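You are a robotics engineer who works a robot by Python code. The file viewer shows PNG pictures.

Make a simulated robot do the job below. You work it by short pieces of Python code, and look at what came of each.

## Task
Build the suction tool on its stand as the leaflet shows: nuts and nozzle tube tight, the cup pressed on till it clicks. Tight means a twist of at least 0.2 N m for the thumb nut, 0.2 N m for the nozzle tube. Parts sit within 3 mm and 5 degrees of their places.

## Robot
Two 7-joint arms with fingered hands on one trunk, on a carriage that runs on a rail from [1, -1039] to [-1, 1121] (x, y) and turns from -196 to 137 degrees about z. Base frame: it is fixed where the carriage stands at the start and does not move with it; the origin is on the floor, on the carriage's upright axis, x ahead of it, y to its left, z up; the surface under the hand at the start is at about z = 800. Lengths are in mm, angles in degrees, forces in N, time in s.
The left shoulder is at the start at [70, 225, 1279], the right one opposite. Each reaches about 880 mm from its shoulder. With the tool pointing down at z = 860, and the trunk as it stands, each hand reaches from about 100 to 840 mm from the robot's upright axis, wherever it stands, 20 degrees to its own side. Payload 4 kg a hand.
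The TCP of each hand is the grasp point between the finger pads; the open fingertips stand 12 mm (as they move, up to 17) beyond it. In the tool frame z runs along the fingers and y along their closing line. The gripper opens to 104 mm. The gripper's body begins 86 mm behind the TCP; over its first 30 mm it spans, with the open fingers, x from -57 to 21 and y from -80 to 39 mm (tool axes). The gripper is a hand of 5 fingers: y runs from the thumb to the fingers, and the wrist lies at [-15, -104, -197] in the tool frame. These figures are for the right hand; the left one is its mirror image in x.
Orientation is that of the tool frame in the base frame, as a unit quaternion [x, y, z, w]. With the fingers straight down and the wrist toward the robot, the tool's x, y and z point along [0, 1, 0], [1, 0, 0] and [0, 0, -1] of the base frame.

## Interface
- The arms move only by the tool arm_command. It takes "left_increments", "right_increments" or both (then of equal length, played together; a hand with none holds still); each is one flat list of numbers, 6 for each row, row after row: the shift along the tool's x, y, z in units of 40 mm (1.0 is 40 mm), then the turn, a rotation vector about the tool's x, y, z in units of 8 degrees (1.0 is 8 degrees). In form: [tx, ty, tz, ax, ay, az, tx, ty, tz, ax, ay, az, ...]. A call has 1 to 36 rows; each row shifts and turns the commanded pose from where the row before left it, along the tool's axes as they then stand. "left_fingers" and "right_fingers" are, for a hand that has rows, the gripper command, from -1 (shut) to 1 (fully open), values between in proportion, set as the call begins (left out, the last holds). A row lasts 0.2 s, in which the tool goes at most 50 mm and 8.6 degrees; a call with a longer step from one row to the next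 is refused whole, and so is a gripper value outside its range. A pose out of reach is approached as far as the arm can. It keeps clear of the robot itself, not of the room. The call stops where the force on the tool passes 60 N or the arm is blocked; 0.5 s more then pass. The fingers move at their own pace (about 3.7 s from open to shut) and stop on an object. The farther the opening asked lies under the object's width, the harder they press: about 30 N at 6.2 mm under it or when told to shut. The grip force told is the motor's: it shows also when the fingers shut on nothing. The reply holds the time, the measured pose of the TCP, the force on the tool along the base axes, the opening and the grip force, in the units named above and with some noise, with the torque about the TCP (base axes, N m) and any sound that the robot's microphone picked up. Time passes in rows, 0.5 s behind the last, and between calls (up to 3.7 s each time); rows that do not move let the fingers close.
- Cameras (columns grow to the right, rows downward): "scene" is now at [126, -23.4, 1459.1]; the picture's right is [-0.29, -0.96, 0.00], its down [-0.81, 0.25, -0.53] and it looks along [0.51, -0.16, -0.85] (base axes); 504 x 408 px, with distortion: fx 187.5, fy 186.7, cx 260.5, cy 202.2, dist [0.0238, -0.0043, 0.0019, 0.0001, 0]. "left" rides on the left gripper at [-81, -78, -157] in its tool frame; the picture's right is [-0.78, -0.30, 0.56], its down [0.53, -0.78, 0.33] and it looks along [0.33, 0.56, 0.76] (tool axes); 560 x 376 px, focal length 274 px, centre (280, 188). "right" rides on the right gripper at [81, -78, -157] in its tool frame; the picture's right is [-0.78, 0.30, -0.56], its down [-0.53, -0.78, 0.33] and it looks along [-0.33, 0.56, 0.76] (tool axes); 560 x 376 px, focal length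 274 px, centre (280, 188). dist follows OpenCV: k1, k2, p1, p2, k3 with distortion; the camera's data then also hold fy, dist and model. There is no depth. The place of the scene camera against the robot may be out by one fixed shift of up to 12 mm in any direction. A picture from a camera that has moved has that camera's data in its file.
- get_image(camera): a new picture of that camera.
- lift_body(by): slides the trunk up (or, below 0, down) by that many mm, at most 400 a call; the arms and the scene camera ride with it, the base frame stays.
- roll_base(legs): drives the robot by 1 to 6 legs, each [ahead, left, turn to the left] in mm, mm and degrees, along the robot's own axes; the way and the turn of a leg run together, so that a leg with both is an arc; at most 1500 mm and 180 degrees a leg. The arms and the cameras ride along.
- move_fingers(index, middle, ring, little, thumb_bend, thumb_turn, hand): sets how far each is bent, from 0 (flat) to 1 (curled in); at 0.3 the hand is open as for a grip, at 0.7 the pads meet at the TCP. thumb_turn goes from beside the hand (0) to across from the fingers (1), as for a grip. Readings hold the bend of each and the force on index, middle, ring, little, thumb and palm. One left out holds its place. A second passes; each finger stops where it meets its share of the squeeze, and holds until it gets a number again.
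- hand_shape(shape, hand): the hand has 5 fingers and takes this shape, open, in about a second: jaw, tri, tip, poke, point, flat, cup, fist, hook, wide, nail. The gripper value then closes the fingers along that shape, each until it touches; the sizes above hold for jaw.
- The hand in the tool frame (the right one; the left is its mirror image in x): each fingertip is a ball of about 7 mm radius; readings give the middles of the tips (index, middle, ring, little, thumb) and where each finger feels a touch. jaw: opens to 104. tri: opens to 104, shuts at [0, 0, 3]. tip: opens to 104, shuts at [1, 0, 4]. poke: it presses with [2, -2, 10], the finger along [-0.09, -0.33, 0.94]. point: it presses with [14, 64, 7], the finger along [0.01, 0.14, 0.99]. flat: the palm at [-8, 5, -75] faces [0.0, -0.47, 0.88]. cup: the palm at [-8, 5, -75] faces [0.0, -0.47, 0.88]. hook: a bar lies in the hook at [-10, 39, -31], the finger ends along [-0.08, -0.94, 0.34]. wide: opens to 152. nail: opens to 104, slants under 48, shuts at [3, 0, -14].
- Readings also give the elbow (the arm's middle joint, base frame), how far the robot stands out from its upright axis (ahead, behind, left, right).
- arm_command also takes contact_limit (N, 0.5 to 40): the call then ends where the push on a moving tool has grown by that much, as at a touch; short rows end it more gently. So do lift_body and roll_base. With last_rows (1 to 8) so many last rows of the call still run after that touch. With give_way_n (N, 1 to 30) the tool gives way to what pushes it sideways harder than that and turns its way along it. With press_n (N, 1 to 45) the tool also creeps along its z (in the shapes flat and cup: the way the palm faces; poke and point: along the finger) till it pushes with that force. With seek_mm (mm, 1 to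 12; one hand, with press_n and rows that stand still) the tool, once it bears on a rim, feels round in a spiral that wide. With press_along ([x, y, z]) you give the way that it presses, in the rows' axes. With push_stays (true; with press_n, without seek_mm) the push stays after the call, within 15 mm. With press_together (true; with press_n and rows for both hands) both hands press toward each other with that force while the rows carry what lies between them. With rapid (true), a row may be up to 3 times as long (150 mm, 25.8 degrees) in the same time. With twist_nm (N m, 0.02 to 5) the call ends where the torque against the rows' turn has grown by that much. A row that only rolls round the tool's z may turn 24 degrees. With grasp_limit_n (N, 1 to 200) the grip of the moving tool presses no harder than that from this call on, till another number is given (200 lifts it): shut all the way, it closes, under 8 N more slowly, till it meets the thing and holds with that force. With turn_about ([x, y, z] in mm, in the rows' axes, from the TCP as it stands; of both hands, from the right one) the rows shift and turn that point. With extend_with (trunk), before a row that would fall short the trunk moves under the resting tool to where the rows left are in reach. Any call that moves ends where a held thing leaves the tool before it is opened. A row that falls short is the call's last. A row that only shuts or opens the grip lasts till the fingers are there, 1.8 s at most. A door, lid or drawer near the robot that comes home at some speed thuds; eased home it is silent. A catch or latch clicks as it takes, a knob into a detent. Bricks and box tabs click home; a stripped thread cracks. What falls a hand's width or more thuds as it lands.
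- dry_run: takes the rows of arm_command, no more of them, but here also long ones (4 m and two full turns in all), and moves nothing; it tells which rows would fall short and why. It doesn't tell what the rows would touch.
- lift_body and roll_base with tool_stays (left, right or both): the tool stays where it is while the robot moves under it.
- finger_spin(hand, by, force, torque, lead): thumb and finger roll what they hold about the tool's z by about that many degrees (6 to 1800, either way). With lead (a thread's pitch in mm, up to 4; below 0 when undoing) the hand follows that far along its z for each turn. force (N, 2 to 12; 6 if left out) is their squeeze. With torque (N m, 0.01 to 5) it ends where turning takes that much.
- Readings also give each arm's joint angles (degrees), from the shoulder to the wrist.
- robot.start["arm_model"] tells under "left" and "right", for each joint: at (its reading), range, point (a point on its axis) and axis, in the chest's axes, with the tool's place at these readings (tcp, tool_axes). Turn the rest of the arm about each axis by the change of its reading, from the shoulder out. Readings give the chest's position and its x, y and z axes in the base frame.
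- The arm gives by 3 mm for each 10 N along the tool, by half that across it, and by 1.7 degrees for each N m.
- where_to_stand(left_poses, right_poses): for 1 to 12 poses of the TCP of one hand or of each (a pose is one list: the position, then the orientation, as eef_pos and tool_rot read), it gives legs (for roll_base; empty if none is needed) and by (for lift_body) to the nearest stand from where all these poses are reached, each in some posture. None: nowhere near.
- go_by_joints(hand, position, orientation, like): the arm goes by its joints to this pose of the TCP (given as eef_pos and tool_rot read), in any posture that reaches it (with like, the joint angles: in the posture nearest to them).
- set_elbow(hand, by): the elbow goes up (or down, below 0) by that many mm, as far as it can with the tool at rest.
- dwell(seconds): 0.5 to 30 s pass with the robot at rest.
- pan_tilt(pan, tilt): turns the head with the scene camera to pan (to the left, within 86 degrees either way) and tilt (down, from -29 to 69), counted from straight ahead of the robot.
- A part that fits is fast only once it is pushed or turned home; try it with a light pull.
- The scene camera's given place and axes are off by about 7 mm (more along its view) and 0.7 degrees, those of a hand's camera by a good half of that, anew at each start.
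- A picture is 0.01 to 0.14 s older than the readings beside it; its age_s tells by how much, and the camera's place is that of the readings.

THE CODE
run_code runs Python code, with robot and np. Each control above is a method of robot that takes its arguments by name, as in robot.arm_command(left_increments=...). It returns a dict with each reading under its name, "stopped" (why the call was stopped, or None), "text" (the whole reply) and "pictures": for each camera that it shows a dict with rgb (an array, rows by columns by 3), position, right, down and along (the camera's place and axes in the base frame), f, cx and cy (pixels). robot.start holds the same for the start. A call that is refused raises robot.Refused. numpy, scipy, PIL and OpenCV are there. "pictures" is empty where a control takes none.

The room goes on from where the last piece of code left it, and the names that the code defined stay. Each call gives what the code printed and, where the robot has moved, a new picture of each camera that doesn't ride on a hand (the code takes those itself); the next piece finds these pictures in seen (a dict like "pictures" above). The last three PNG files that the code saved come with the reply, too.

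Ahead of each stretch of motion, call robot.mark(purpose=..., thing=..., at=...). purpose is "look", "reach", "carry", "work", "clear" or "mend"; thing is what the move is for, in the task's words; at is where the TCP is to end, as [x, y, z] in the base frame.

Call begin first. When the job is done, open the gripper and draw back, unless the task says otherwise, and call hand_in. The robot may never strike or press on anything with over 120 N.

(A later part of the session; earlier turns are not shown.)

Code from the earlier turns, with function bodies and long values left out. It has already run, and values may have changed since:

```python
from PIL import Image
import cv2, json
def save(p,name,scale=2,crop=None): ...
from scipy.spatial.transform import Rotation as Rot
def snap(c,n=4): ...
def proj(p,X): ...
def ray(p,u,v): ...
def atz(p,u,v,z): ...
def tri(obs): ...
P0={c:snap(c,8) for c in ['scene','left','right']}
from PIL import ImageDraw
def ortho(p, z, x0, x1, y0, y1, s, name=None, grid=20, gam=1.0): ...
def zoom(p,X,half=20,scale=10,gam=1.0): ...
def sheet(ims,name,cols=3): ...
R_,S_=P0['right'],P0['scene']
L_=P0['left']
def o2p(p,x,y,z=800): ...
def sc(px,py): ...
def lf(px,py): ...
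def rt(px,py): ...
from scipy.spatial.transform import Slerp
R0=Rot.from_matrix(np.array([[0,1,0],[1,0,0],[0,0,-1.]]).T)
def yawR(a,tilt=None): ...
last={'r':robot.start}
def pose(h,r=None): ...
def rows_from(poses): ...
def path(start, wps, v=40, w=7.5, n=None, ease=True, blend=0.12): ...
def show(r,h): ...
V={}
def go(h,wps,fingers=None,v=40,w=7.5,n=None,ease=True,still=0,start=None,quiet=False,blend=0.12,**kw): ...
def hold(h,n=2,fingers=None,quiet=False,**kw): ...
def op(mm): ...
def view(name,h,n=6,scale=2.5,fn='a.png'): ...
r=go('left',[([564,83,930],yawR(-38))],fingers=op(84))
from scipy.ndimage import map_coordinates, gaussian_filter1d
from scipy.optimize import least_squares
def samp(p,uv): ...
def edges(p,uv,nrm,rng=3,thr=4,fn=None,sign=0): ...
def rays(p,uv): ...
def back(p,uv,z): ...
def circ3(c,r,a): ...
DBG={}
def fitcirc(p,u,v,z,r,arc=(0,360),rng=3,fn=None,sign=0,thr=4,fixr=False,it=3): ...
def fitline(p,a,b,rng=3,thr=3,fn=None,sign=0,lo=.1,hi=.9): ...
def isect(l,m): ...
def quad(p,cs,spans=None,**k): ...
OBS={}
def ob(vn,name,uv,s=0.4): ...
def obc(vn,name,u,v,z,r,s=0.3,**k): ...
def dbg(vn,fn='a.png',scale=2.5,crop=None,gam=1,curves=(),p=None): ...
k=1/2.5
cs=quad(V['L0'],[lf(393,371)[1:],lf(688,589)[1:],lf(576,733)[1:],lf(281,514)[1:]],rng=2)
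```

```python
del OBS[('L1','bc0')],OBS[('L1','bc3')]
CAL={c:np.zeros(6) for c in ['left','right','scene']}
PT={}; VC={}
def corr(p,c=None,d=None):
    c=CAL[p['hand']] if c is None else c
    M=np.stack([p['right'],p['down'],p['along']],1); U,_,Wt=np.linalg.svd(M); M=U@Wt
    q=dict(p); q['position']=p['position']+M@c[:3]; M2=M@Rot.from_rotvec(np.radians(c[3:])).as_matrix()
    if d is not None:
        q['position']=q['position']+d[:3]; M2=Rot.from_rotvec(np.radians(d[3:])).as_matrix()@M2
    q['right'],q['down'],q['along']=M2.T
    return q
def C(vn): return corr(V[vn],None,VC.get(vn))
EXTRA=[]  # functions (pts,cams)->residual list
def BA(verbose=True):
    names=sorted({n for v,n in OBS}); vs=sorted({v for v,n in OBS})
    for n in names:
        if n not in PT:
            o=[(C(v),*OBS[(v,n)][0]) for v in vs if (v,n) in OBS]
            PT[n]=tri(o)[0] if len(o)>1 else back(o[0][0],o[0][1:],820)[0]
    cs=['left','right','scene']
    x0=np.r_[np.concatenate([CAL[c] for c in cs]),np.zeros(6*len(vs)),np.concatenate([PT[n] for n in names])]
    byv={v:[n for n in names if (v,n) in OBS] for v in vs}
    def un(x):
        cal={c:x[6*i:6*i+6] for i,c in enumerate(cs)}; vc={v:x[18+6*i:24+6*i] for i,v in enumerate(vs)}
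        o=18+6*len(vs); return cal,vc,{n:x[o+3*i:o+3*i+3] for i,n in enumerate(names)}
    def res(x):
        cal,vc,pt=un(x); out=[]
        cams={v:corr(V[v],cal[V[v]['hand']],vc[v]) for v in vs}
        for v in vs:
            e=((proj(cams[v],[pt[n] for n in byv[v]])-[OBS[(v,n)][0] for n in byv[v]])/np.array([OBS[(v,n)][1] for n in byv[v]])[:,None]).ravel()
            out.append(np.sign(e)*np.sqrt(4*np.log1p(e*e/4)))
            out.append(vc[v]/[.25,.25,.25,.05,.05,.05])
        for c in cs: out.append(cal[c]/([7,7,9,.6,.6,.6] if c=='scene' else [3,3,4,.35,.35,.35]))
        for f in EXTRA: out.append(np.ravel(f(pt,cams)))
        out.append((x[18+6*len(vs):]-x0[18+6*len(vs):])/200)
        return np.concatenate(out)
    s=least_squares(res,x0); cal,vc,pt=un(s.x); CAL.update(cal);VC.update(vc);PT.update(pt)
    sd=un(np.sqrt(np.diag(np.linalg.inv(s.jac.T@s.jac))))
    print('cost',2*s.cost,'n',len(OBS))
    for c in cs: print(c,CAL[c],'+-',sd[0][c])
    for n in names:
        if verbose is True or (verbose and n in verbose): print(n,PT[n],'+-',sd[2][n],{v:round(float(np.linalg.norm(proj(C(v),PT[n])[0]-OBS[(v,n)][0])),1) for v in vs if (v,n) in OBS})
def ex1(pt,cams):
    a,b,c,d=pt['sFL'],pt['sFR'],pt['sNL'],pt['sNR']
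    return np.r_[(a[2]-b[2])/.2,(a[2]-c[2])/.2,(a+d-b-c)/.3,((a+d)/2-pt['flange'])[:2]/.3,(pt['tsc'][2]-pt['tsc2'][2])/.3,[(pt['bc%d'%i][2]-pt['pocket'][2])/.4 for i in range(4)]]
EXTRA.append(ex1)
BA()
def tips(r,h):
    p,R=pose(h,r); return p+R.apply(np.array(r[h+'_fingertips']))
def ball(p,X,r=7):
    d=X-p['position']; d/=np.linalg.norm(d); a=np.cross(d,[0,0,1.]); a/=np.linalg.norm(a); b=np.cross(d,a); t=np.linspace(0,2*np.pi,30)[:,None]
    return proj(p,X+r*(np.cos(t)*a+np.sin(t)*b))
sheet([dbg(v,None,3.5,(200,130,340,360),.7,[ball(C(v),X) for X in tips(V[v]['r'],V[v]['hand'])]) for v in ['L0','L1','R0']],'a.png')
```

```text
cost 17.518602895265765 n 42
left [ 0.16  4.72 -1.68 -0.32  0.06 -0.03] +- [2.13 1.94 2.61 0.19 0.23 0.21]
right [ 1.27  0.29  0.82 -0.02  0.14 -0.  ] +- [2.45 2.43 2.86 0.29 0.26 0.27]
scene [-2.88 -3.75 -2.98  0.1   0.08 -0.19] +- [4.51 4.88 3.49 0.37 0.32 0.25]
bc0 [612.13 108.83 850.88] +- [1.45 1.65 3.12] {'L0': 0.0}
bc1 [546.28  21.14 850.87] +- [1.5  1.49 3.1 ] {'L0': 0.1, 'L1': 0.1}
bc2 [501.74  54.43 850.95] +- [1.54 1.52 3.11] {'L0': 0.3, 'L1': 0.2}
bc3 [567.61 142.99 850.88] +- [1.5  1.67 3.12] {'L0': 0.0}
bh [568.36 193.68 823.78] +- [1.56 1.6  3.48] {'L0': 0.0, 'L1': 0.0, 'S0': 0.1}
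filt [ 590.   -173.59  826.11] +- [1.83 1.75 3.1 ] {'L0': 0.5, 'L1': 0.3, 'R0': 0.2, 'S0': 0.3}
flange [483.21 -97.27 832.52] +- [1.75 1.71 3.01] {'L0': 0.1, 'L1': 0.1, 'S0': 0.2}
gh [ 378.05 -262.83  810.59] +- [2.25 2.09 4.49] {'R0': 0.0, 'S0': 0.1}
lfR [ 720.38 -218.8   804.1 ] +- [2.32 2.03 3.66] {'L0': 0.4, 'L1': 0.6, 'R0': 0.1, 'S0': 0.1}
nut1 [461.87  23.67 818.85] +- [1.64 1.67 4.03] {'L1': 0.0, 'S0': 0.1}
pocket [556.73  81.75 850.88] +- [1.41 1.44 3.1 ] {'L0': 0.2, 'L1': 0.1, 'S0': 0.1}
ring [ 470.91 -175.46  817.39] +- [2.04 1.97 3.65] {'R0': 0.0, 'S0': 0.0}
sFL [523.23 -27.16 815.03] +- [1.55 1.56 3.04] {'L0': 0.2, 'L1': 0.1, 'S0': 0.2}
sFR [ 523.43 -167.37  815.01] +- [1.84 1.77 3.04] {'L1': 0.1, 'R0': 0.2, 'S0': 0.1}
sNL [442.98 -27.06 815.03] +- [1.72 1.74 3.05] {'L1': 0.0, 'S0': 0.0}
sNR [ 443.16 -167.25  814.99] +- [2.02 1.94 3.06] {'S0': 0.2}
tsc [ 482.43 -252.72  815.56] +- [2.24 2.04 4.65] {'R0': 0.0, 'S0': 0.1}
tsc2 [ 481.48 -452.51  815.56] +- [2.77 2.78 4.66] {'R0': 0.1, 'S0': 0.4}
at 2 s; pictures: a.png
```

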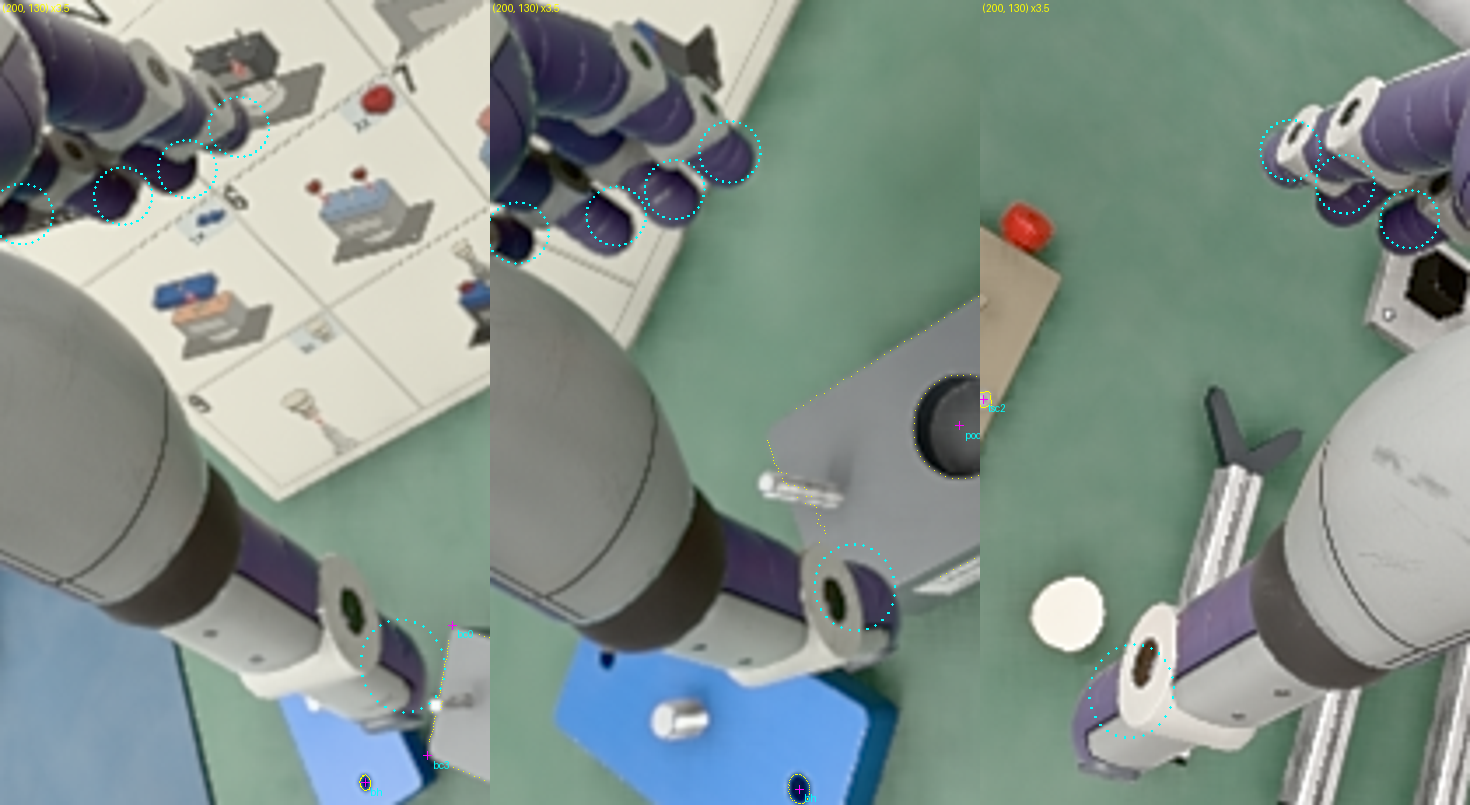

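```python
robot.mark(purpose='reach',thing='grey body',at=[556.7,81.7,831])
r=go('left',[([556.7,81.7,885],yawR(-36.8)),([556.7,81.7,831],yawR(-36.8))],v=25)
view('L2','left')
if not r['stopped'] and np.linalg.norm(r['left_ft_force'])<3:
    r=hold('left',2,fingers=-1,grasp_limit_n=22)
    view('L3','left',fn='b.png')
```

```text
t 4.0 stopped: None
left pos [555.5  82.7 830.1] ypr [-36.77   0.     0.  ] F [-0.1, -0.2, 0.8] M [0.01, 0.02, -0.02] open 82.7 grip 0.0 ff [0.0, 0.0, 0.1, 0.0, 0.0, 0.0]
  tips [[-5.8, 48.7, 3.4], [11.3, 49.6, 3.9], [26.4, 50.1, -0.2], [42.8, 49.5, -16.5], [0.2, -49.8, 3.0]] q [29.9, 26.6, -47.3, 92.1, 35.1, -58.0, 6.7]
   left joints allow a turn about the tool's z of : [160.0, -110.0]
t 6.2 stopped: None
left pos [554.9  83.2 829.7] ypr [-37.02   0.1    0.05] F [0.0, 0.3, -0.6] M [-0.03, 0.01, -0.09] open 48.2 grip 21.9 ff [10.9, 7.1, 2.2, 0.0, 20.4, 0.0]
  tips [[-6.7, 34.0, 3.7], [11.1, 34.0, 3.7], [28.0, 33.6, -0.1], [41.8, 39.1, -11.3], [-0.5, -30.7, 3.2]] q [29.9, 26.7, -47.3, 92.1, 35.2, -57.9, 6.6]
   left_mean force : [-0.07, 0.07, -0.16]
   left_touch : [[-5.5, 30.7, 4.0], [11.5, 29.2, 4.1], [27.0, 28.9, 0.2], None, [0.3, -25.7, 2.9]]
   right_mean force : [-0.19, 0.18, 0.04]
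   left joints allow a turn about the tool's z of : [160.0, -110.0]
at 6 s; pictures: scene, a.png, b.png
```

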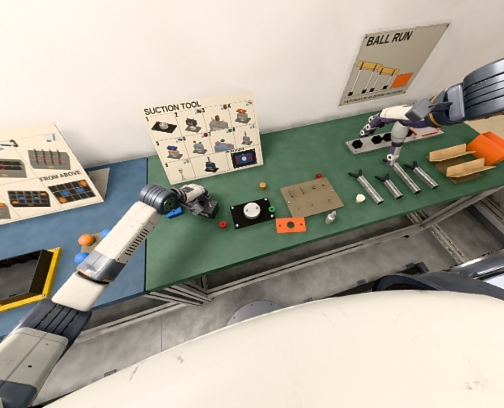

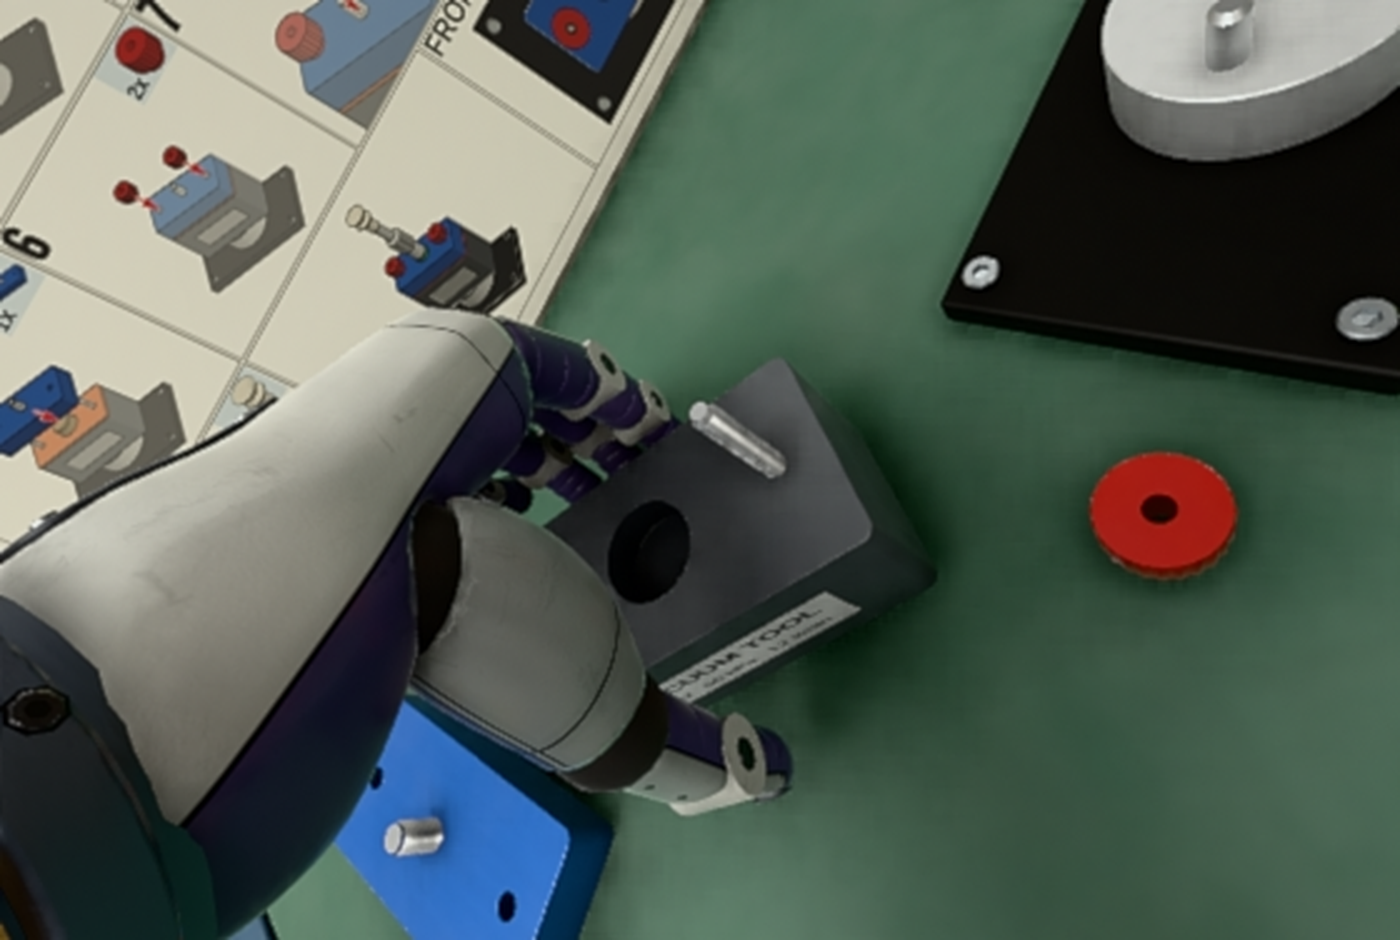

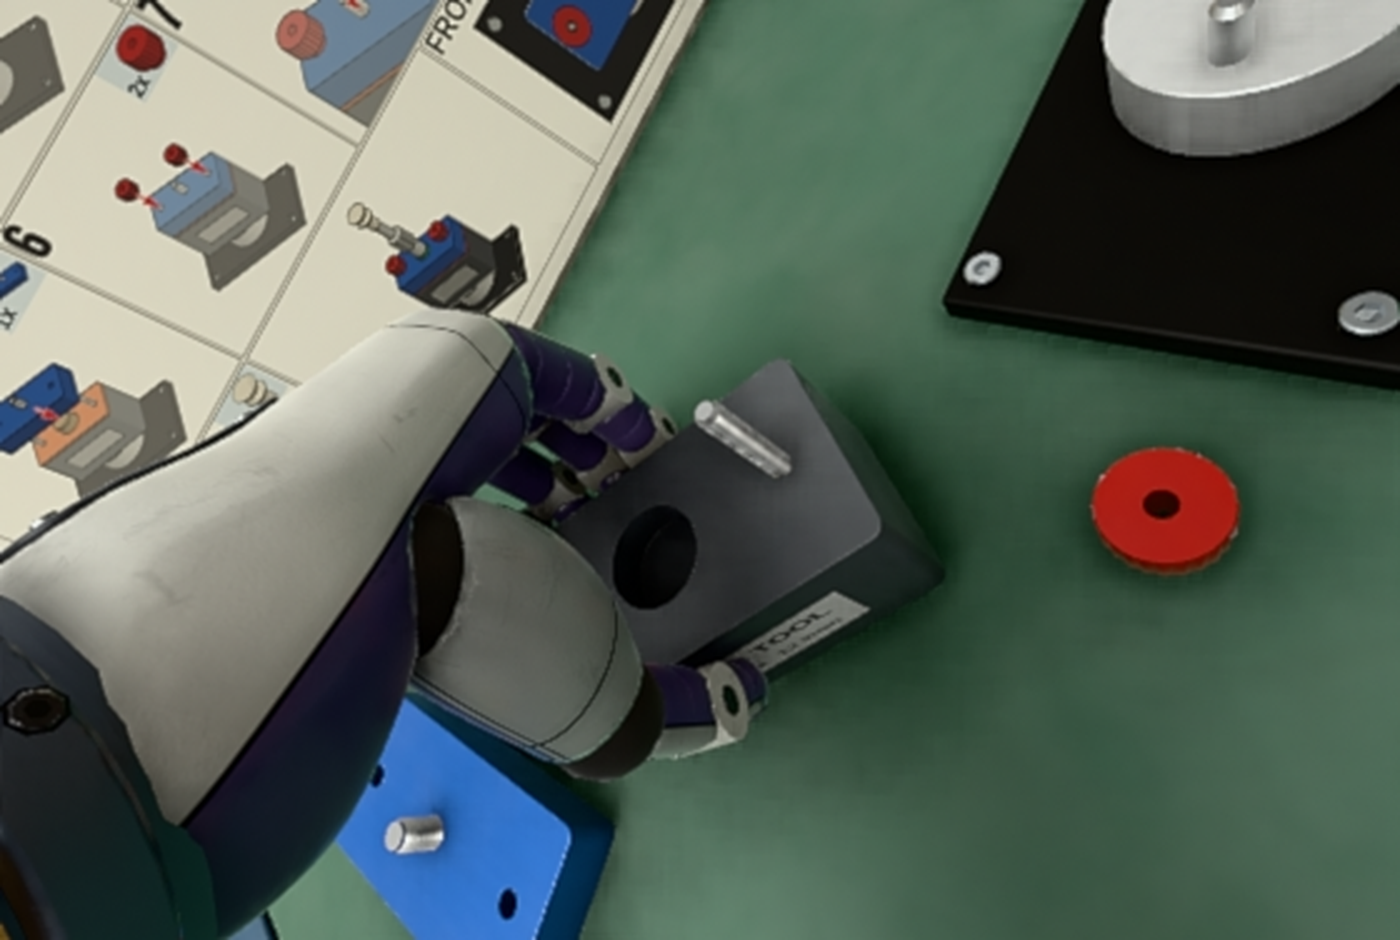

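```python
def auto(vn,name,r,s=.3,**k):
    p=C(vn); u,v=proj(p,PT[name])[0]
    uv,rr,c,e=fitcirc(p,u,v,PT[name][2],r,**k); DBG.setdefault(id(V[vn]),[]).extend(DBG.pop(id(p)))
    ob(vn,name,uv,s); print(vn,name,uv,'d',uv-[u,v],'r %.2f'%rr,c,'e %.2f'%e)
for v in ['L2','L3']:
    auto(v,'sFL',4.7,rng=5);auto(v,'sNL',4.7,rng=5);auto(v,'nut1',3.2,rng=4)
auto('L2','pocket',13.5,rng=5)
cs=quad(V['L2'],np.array([[540,527],[783,355],[876,532],[644,670]])*k,spans=[(.05,.9),(.1,.9),(.08,.95),(.4,.95)],thr=2)
ob('L2','bc1',cs[1]);ob('L2','bc2',cs[2])
def ex2(pt,cams): return [(np.linalg.norm(pt['sFL']-pt['sFR'])-140)/.3,(np.linalg.norm(pt['sFL']-pt['sNL'])-80)/.3]
BA()
print(ex2(PT,0))
p=C('L3'); zt=PT['pocket'][2]
uv,rr,c,e=fitcirc(p,655*k,557*k,zt,13.5); 
cs=quad(p,np.array([[560,525],[785,356],[885,530],[680,662]])*k,spans=[(.3,.9),(.1,.9),(.08,.95),(.1,.95)],thr=1)
pp,RR=pose('left')
print('in hand',RR.inv().apply(c-pp),rr,[RR.inv().apply(back(p,q,zt)[0]-pp) for q in cs])
print('bottom corner',[back(C('L2'),[938*k,577*k],z) for z in (803,806,809)])
dbg('L2','a.png');save(V['L2'],'b.png',8,(0,0,230,140))
```

```text
L2 sFL [392.24 108.81] d [-3.7  -1.52] r 4.79 [526.21 -27.95 815.03] e 0.10
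L2 sNL [547.03 127.53] d [-4.99 -2.61] r 4.63 [445.17 -28.13 815.03] e 0.07
L2 nut1 [463.7  203.63] d [-4.33 -2.31] r 3.20 [464.05  23.15 818.85] e 0.03
L3 sFL [392.85 107.27] d [-2.1  -0.51] r 4.74 [524.8  -27.35 815.03] e 0.09
L3 sNL [547.96 125.33] d [-2.64 -1.4 ] r 4.70 [444.14 -27.64 815.03] e 0.04
L3 nut1 [464.58 201.75] d [-2.12 -0.86] r 3.19 [462.89  23.55 818.85] e 0.01
L2 pocket [258.93 220.55] d [-2.76 -1.63] r 13.51 [559.45  81.73 850.88] e 0.09
cost 35.69687252539752 n 51
left [ 0.39  6.35 -2.72 -0.14 -0.28 -0.05] +- [1.94 1.78 2.43 0.17 0.18 0.19]
right [ 0.65 -1.15  0.35  0.17  0.05  0.05] +- [2.43 2.31 2.82 0.27 0.26 0.27]
scene [-4.6  -3.87 -1.84  0.21  0.03 -0.21] +- [4.42 4.83 3.28 0.37 0.32 0.25]
bc0 [612.58 110.44 852.71] +- [1.37 1.52 2.89] {'L0': 0.0}
bc1 [546.85  22.65 852.7 ] +- [1.36 1.36 2.87] {'L0': 0.1, 'L1': 0.1, 'L2': 0.0}
bc2 [502.28  55.93 852.67] +- [1.36 1.41 2.88] {'L0': 0.2, 'L1': 0.3, 'L2': 0.2}
bc3 [568.11 144.45 852.71] +- [1.4  1.53 2.89] {'L0': 0.0}
bh [568.88 194.63 825.94] +- [1.46 1.46 3.28] {'L0': 0.3, 'L1': 0.2, 'S0': 0.2}
filt [ 590.57 -171.1   828.93] +- [1.72 1.48 2.9 ] {'L0': 0.4, 'L1': 0.3, 'R0': 0.2, 'S0': 0.3}
flange [484.22 -95.21 834.43] +- [1.55 1.53 2.88] {'L0': 0.2, 'L1': 0.0, 'S0': 0.1}
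gh [ 379.49 -260.36  812.61] +- [2.03 1.85 4.36] {'R0': 0.0, 'S0': 0.1}
lfR [ 720.3  -215.96  807.92] +- [2.26 1.72 3.36] {'L0': 0.4, 'L1': 0.4, 'R0': 0.0, 'S0': 0.0}
nut1 [462.88  25.17 820.92] +- [1.41 1.52 3.31] {'L1': 0.1, 'L2': 0.2, 'L3': 0.2, 'S0': 0.1}
pocket [557.3   83.08 852.71] +- [1.28 1.32 2.86] {'L0': 0.1, 'L1': 0.1, 'L2': 0.1, 'S0': 0.2}
ring [ 471.94 -173.08  819.84] +- [1.87 1.76 3.49] {'R0': 0.0, 'S0': 0.0}
sFL [524.2  -25.3  817.54] +- [1.38 1.4  2.85] {'L0': 0.2, 'L1': 0.2, 'L2': 0.2, 'L3': 0.1, 'S0': 0.2}
sFR [ 524.34 -164.89  817.51] +- [1.69 1.51 2.85] {'L1': 0.1, 'R0': 0.2, 'S0': 0.1}
sNL [444.27 -25.22 817.54] +- [1.47 1.6  2.85] {'L1': 0.2, 'L2': 0.1, 'L3': 0.0, 'S0': 0.1}
sNR [ 444.35 -164.84  817.48] +- [1.79 1.7  2.87] {'S0': 0.2}
tsc [ 483.58 -250.1   817.75] +- [2.08 1.78 4.51] {'R0': 0.0, 'S0': 0.1}
tsc2 [ 482.81 -449.27  817.74] +- [2.63 2.43 4.52] {'R0': 0.1, 'S0': 0.4}
[np.float64(-1.358771722103048), np.float64(-0.2211614712148465)]
in hand [  0.68  -1.34 -23.  ] 13.376003585382856 [array([ 30.01,  25.49, -23.03]), array([-52.6 ,  28.41, -23.11]), array([-55.03, -27.12, -23.01]), array([  0.94, -29.19, -22.95])]
bottom corner [array([[504.89,  55.4 , 803.  ]]), array([[503.83,  55.63, 806.  ]]), array([[502.77,  55.85, 809.  ]])]
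at 6 s; pictures: a.png, b.png
```

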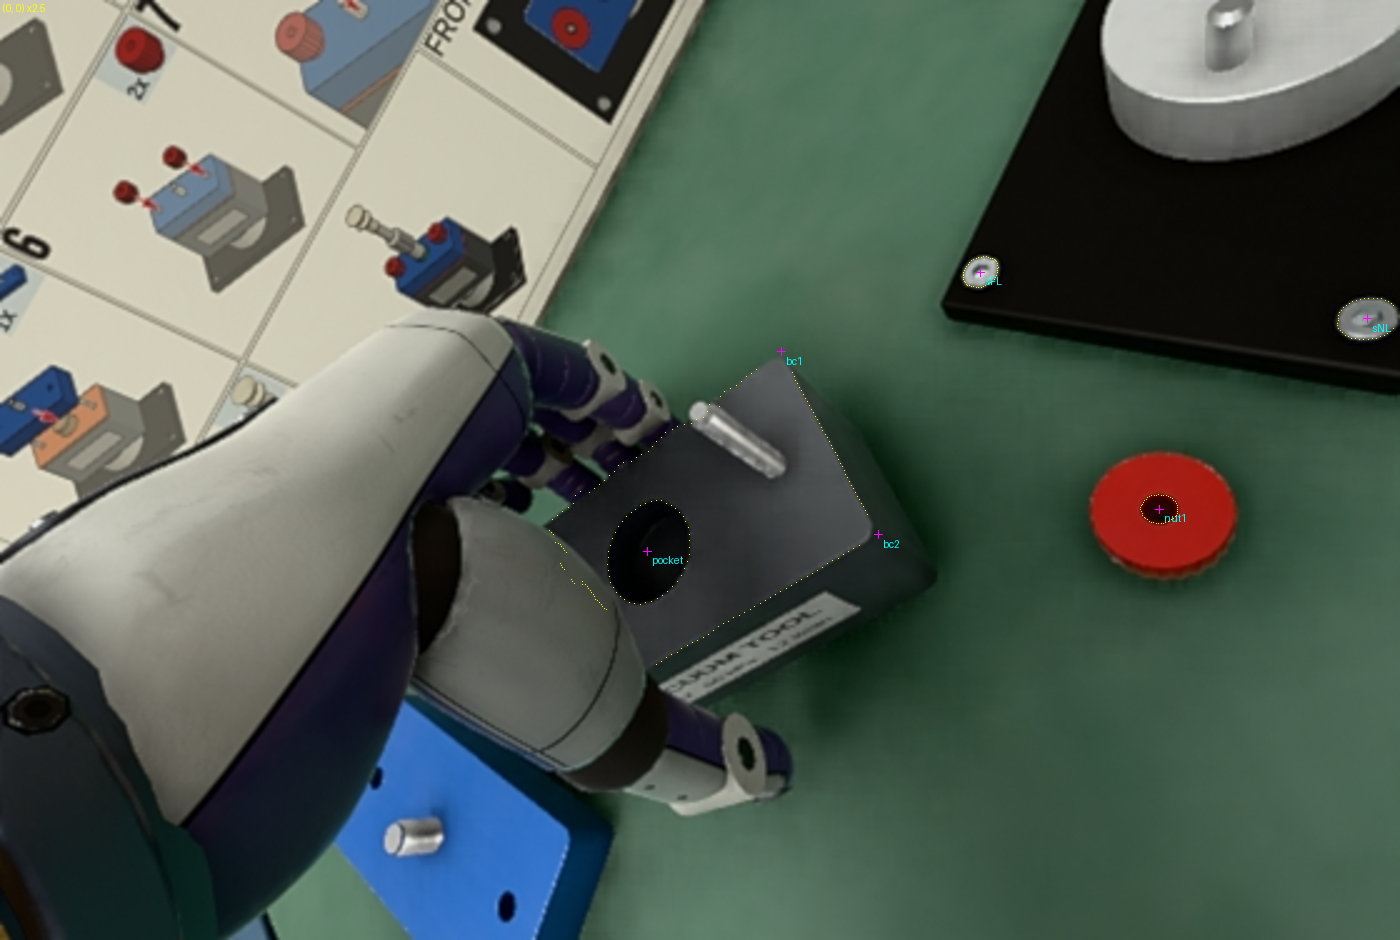

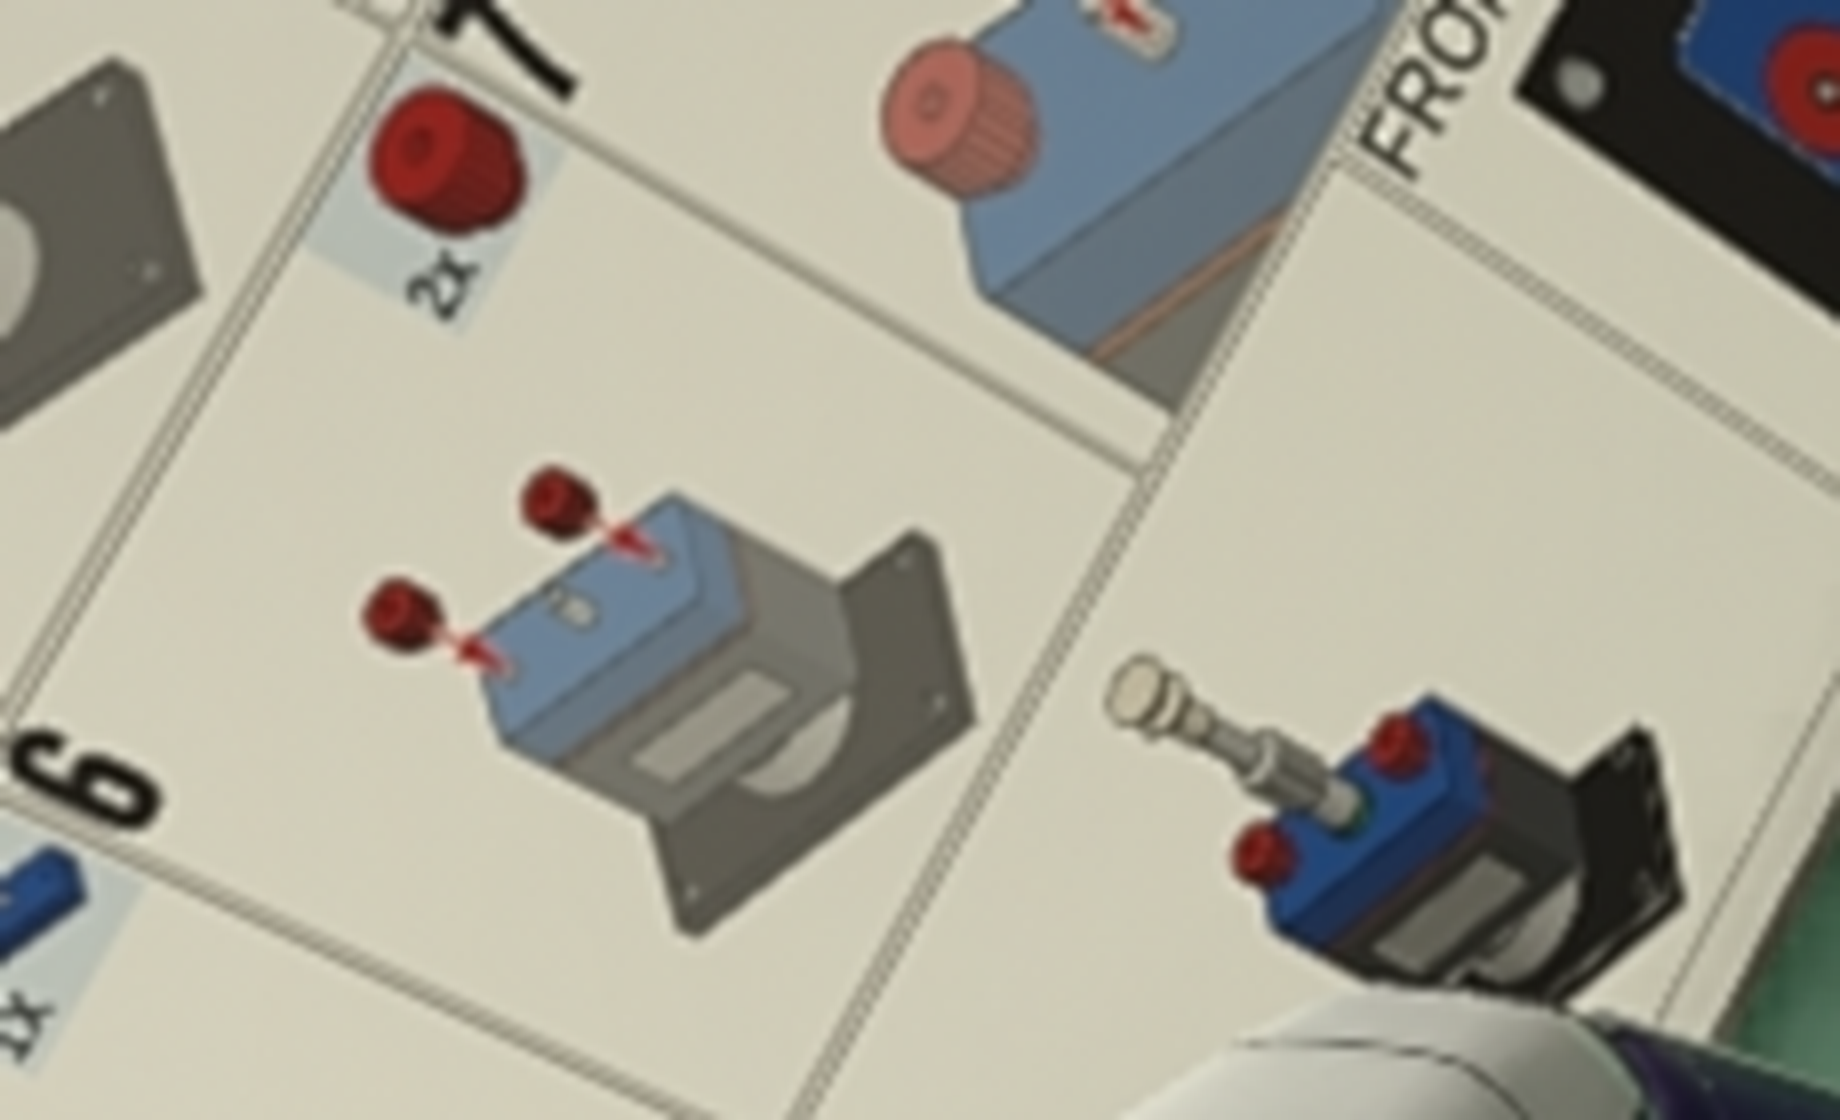

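```python
def camtool(vn):
    p=V[vn]; pp,RR=pose(p['hand'],p['r']); return RR.inv().apply(p['position']-pp),RR.inv().apply(p['along'])*100,RR.inv().apply(p['right'])*100
for v in ['L0','L1','L2','L3','R0']: print(v,*camtool(v),VC[v])
view('L3b','left',fn=None); print(*camtool('L3b'),np.abs(V['L3b']['rgb']-V['L3']['rgb']).mean())
for i in range(3): print(robot.get_image(camera='left')['pictures']['left']['position'])
CMD={'left':(np.array([555.6,83.7,829.6]),yawR(-36.7)),'right':pose('right',robot.start)}
def go(h,wps,fingers=None,v=40,w=7.5,n=None,ease=True,still=0,quiet=False,blend=0.12,**kw):
    ps=path(CMD[h],wps,v,w,n,ease,blend)
    rows=rows_from(ps)+[0.0]*6*still
    a={h+'_increments':rows}
    if fingers is not None: a[h+'_fingers']=float(fingers)
    r=robot.arm_command(**a,**kw); last['r']=r
    CMD[h]=ps[-1]
    if r['stopped'] or any(x in kw for x in('press_n','give_way_n')): CMD[h]=pose(h)
    if not quiet: show(r,h); print('  err',pose(h)[0]-ps[-1][0],np.degrees((pose(h)[1]*ps[-1][1].inv()).as_rotvec()))
    return r
robot.mark(purpose='carry',thing='grey body',at=[484,-95.5,877])
r=go('left',[([555,83,880],yawR(-36.7)),([520,-10,895],yawR(-18)),([484,-95.5,890],yawR(-2)),([484,-95.5,877],yawR(-2))],v=30,still=2)
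view('L4','left');view('R1','right',fn='b.png')
```

```text
L0 [ -81.3  -76.9 -157.9] [33.43 55.57 76.12] [-77.7  -29.45  55.64] [-0.05 -0.03 -0.06 -0.02  0.02 -0.03]
L1 [ -82.6   -79.77 -156.15] [33.35 55.58 76.15] [-77.72 -29.52  55.58] [ 0.3   0.04  0.17 -0.   -0.07  0.06]
L2 [ -82.12  -77.33 -156.6 ] [33.41 55.54 76.15] [-77.47 -29.84  55.75] [-0.47  0.08 -0.19  0.02  0.06 -0.03]
L3 [ -81.87  -77.96 -156.03] [33.55 55.47 76.13] [-77.7  -29.4   55.66] [ 0.22 -0.1   0.07 -0.01 -0.03 -0.  ]
R0 [  82.1  -78.4 -158.5] [-33.47  55.5   76.16] [-77.65  29.55 -55.65] [ 0.01  0.    0.    0.   -0.    0.  ]
[ -81.87  -77.96 -156.03] [33.55 55.47 76.13] [-77.7  -29.4   55.66] 2.7196948349375214
[443.5  64.5 985.8]
[443.5  64.5 985.8]
[443.5  64.5 985.8]
t 9.1 stopped: None
left pos [482.7 -96.5 879.9] ypr [-1.94  0.08 -0.08] F [0.1, 0.3, -3.9] M [0.03, 0.03, 0.04] open 47.1 grip 22.1 ff [10.7, 7.1, 2.3, 0.1, 20.2, 0.0]
  tips [[-5.1, 34.1, 3.7], [11.1, 34.0, 3.7], [28.0, 33.6, -0.1], [41.7, 38.8, -10.9], [-0.1, -31.1, 3.2]] q [29.5, -1.1, -60.3, 94.6, -6.3, -90.7, 58.3]
   left_mean force : [0.01, 0.01, -4.73]
   left_touch : [[-6.4, 30.0, 4.5], [10.6, 28.8, 4.4], [27.8, 27.9, -0.3], None, [0.1, -25.4, 2.9]]
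   right_mean force : [-0.22, 0.25, 0.06]
   left joints allow a turn about the tool's z of : [180.0, -20.0]
  err [-1.3 -1.   2.9] [-0.08  0.08  0.06]
at 9 s; pictures: scene, a.png, b.png
```

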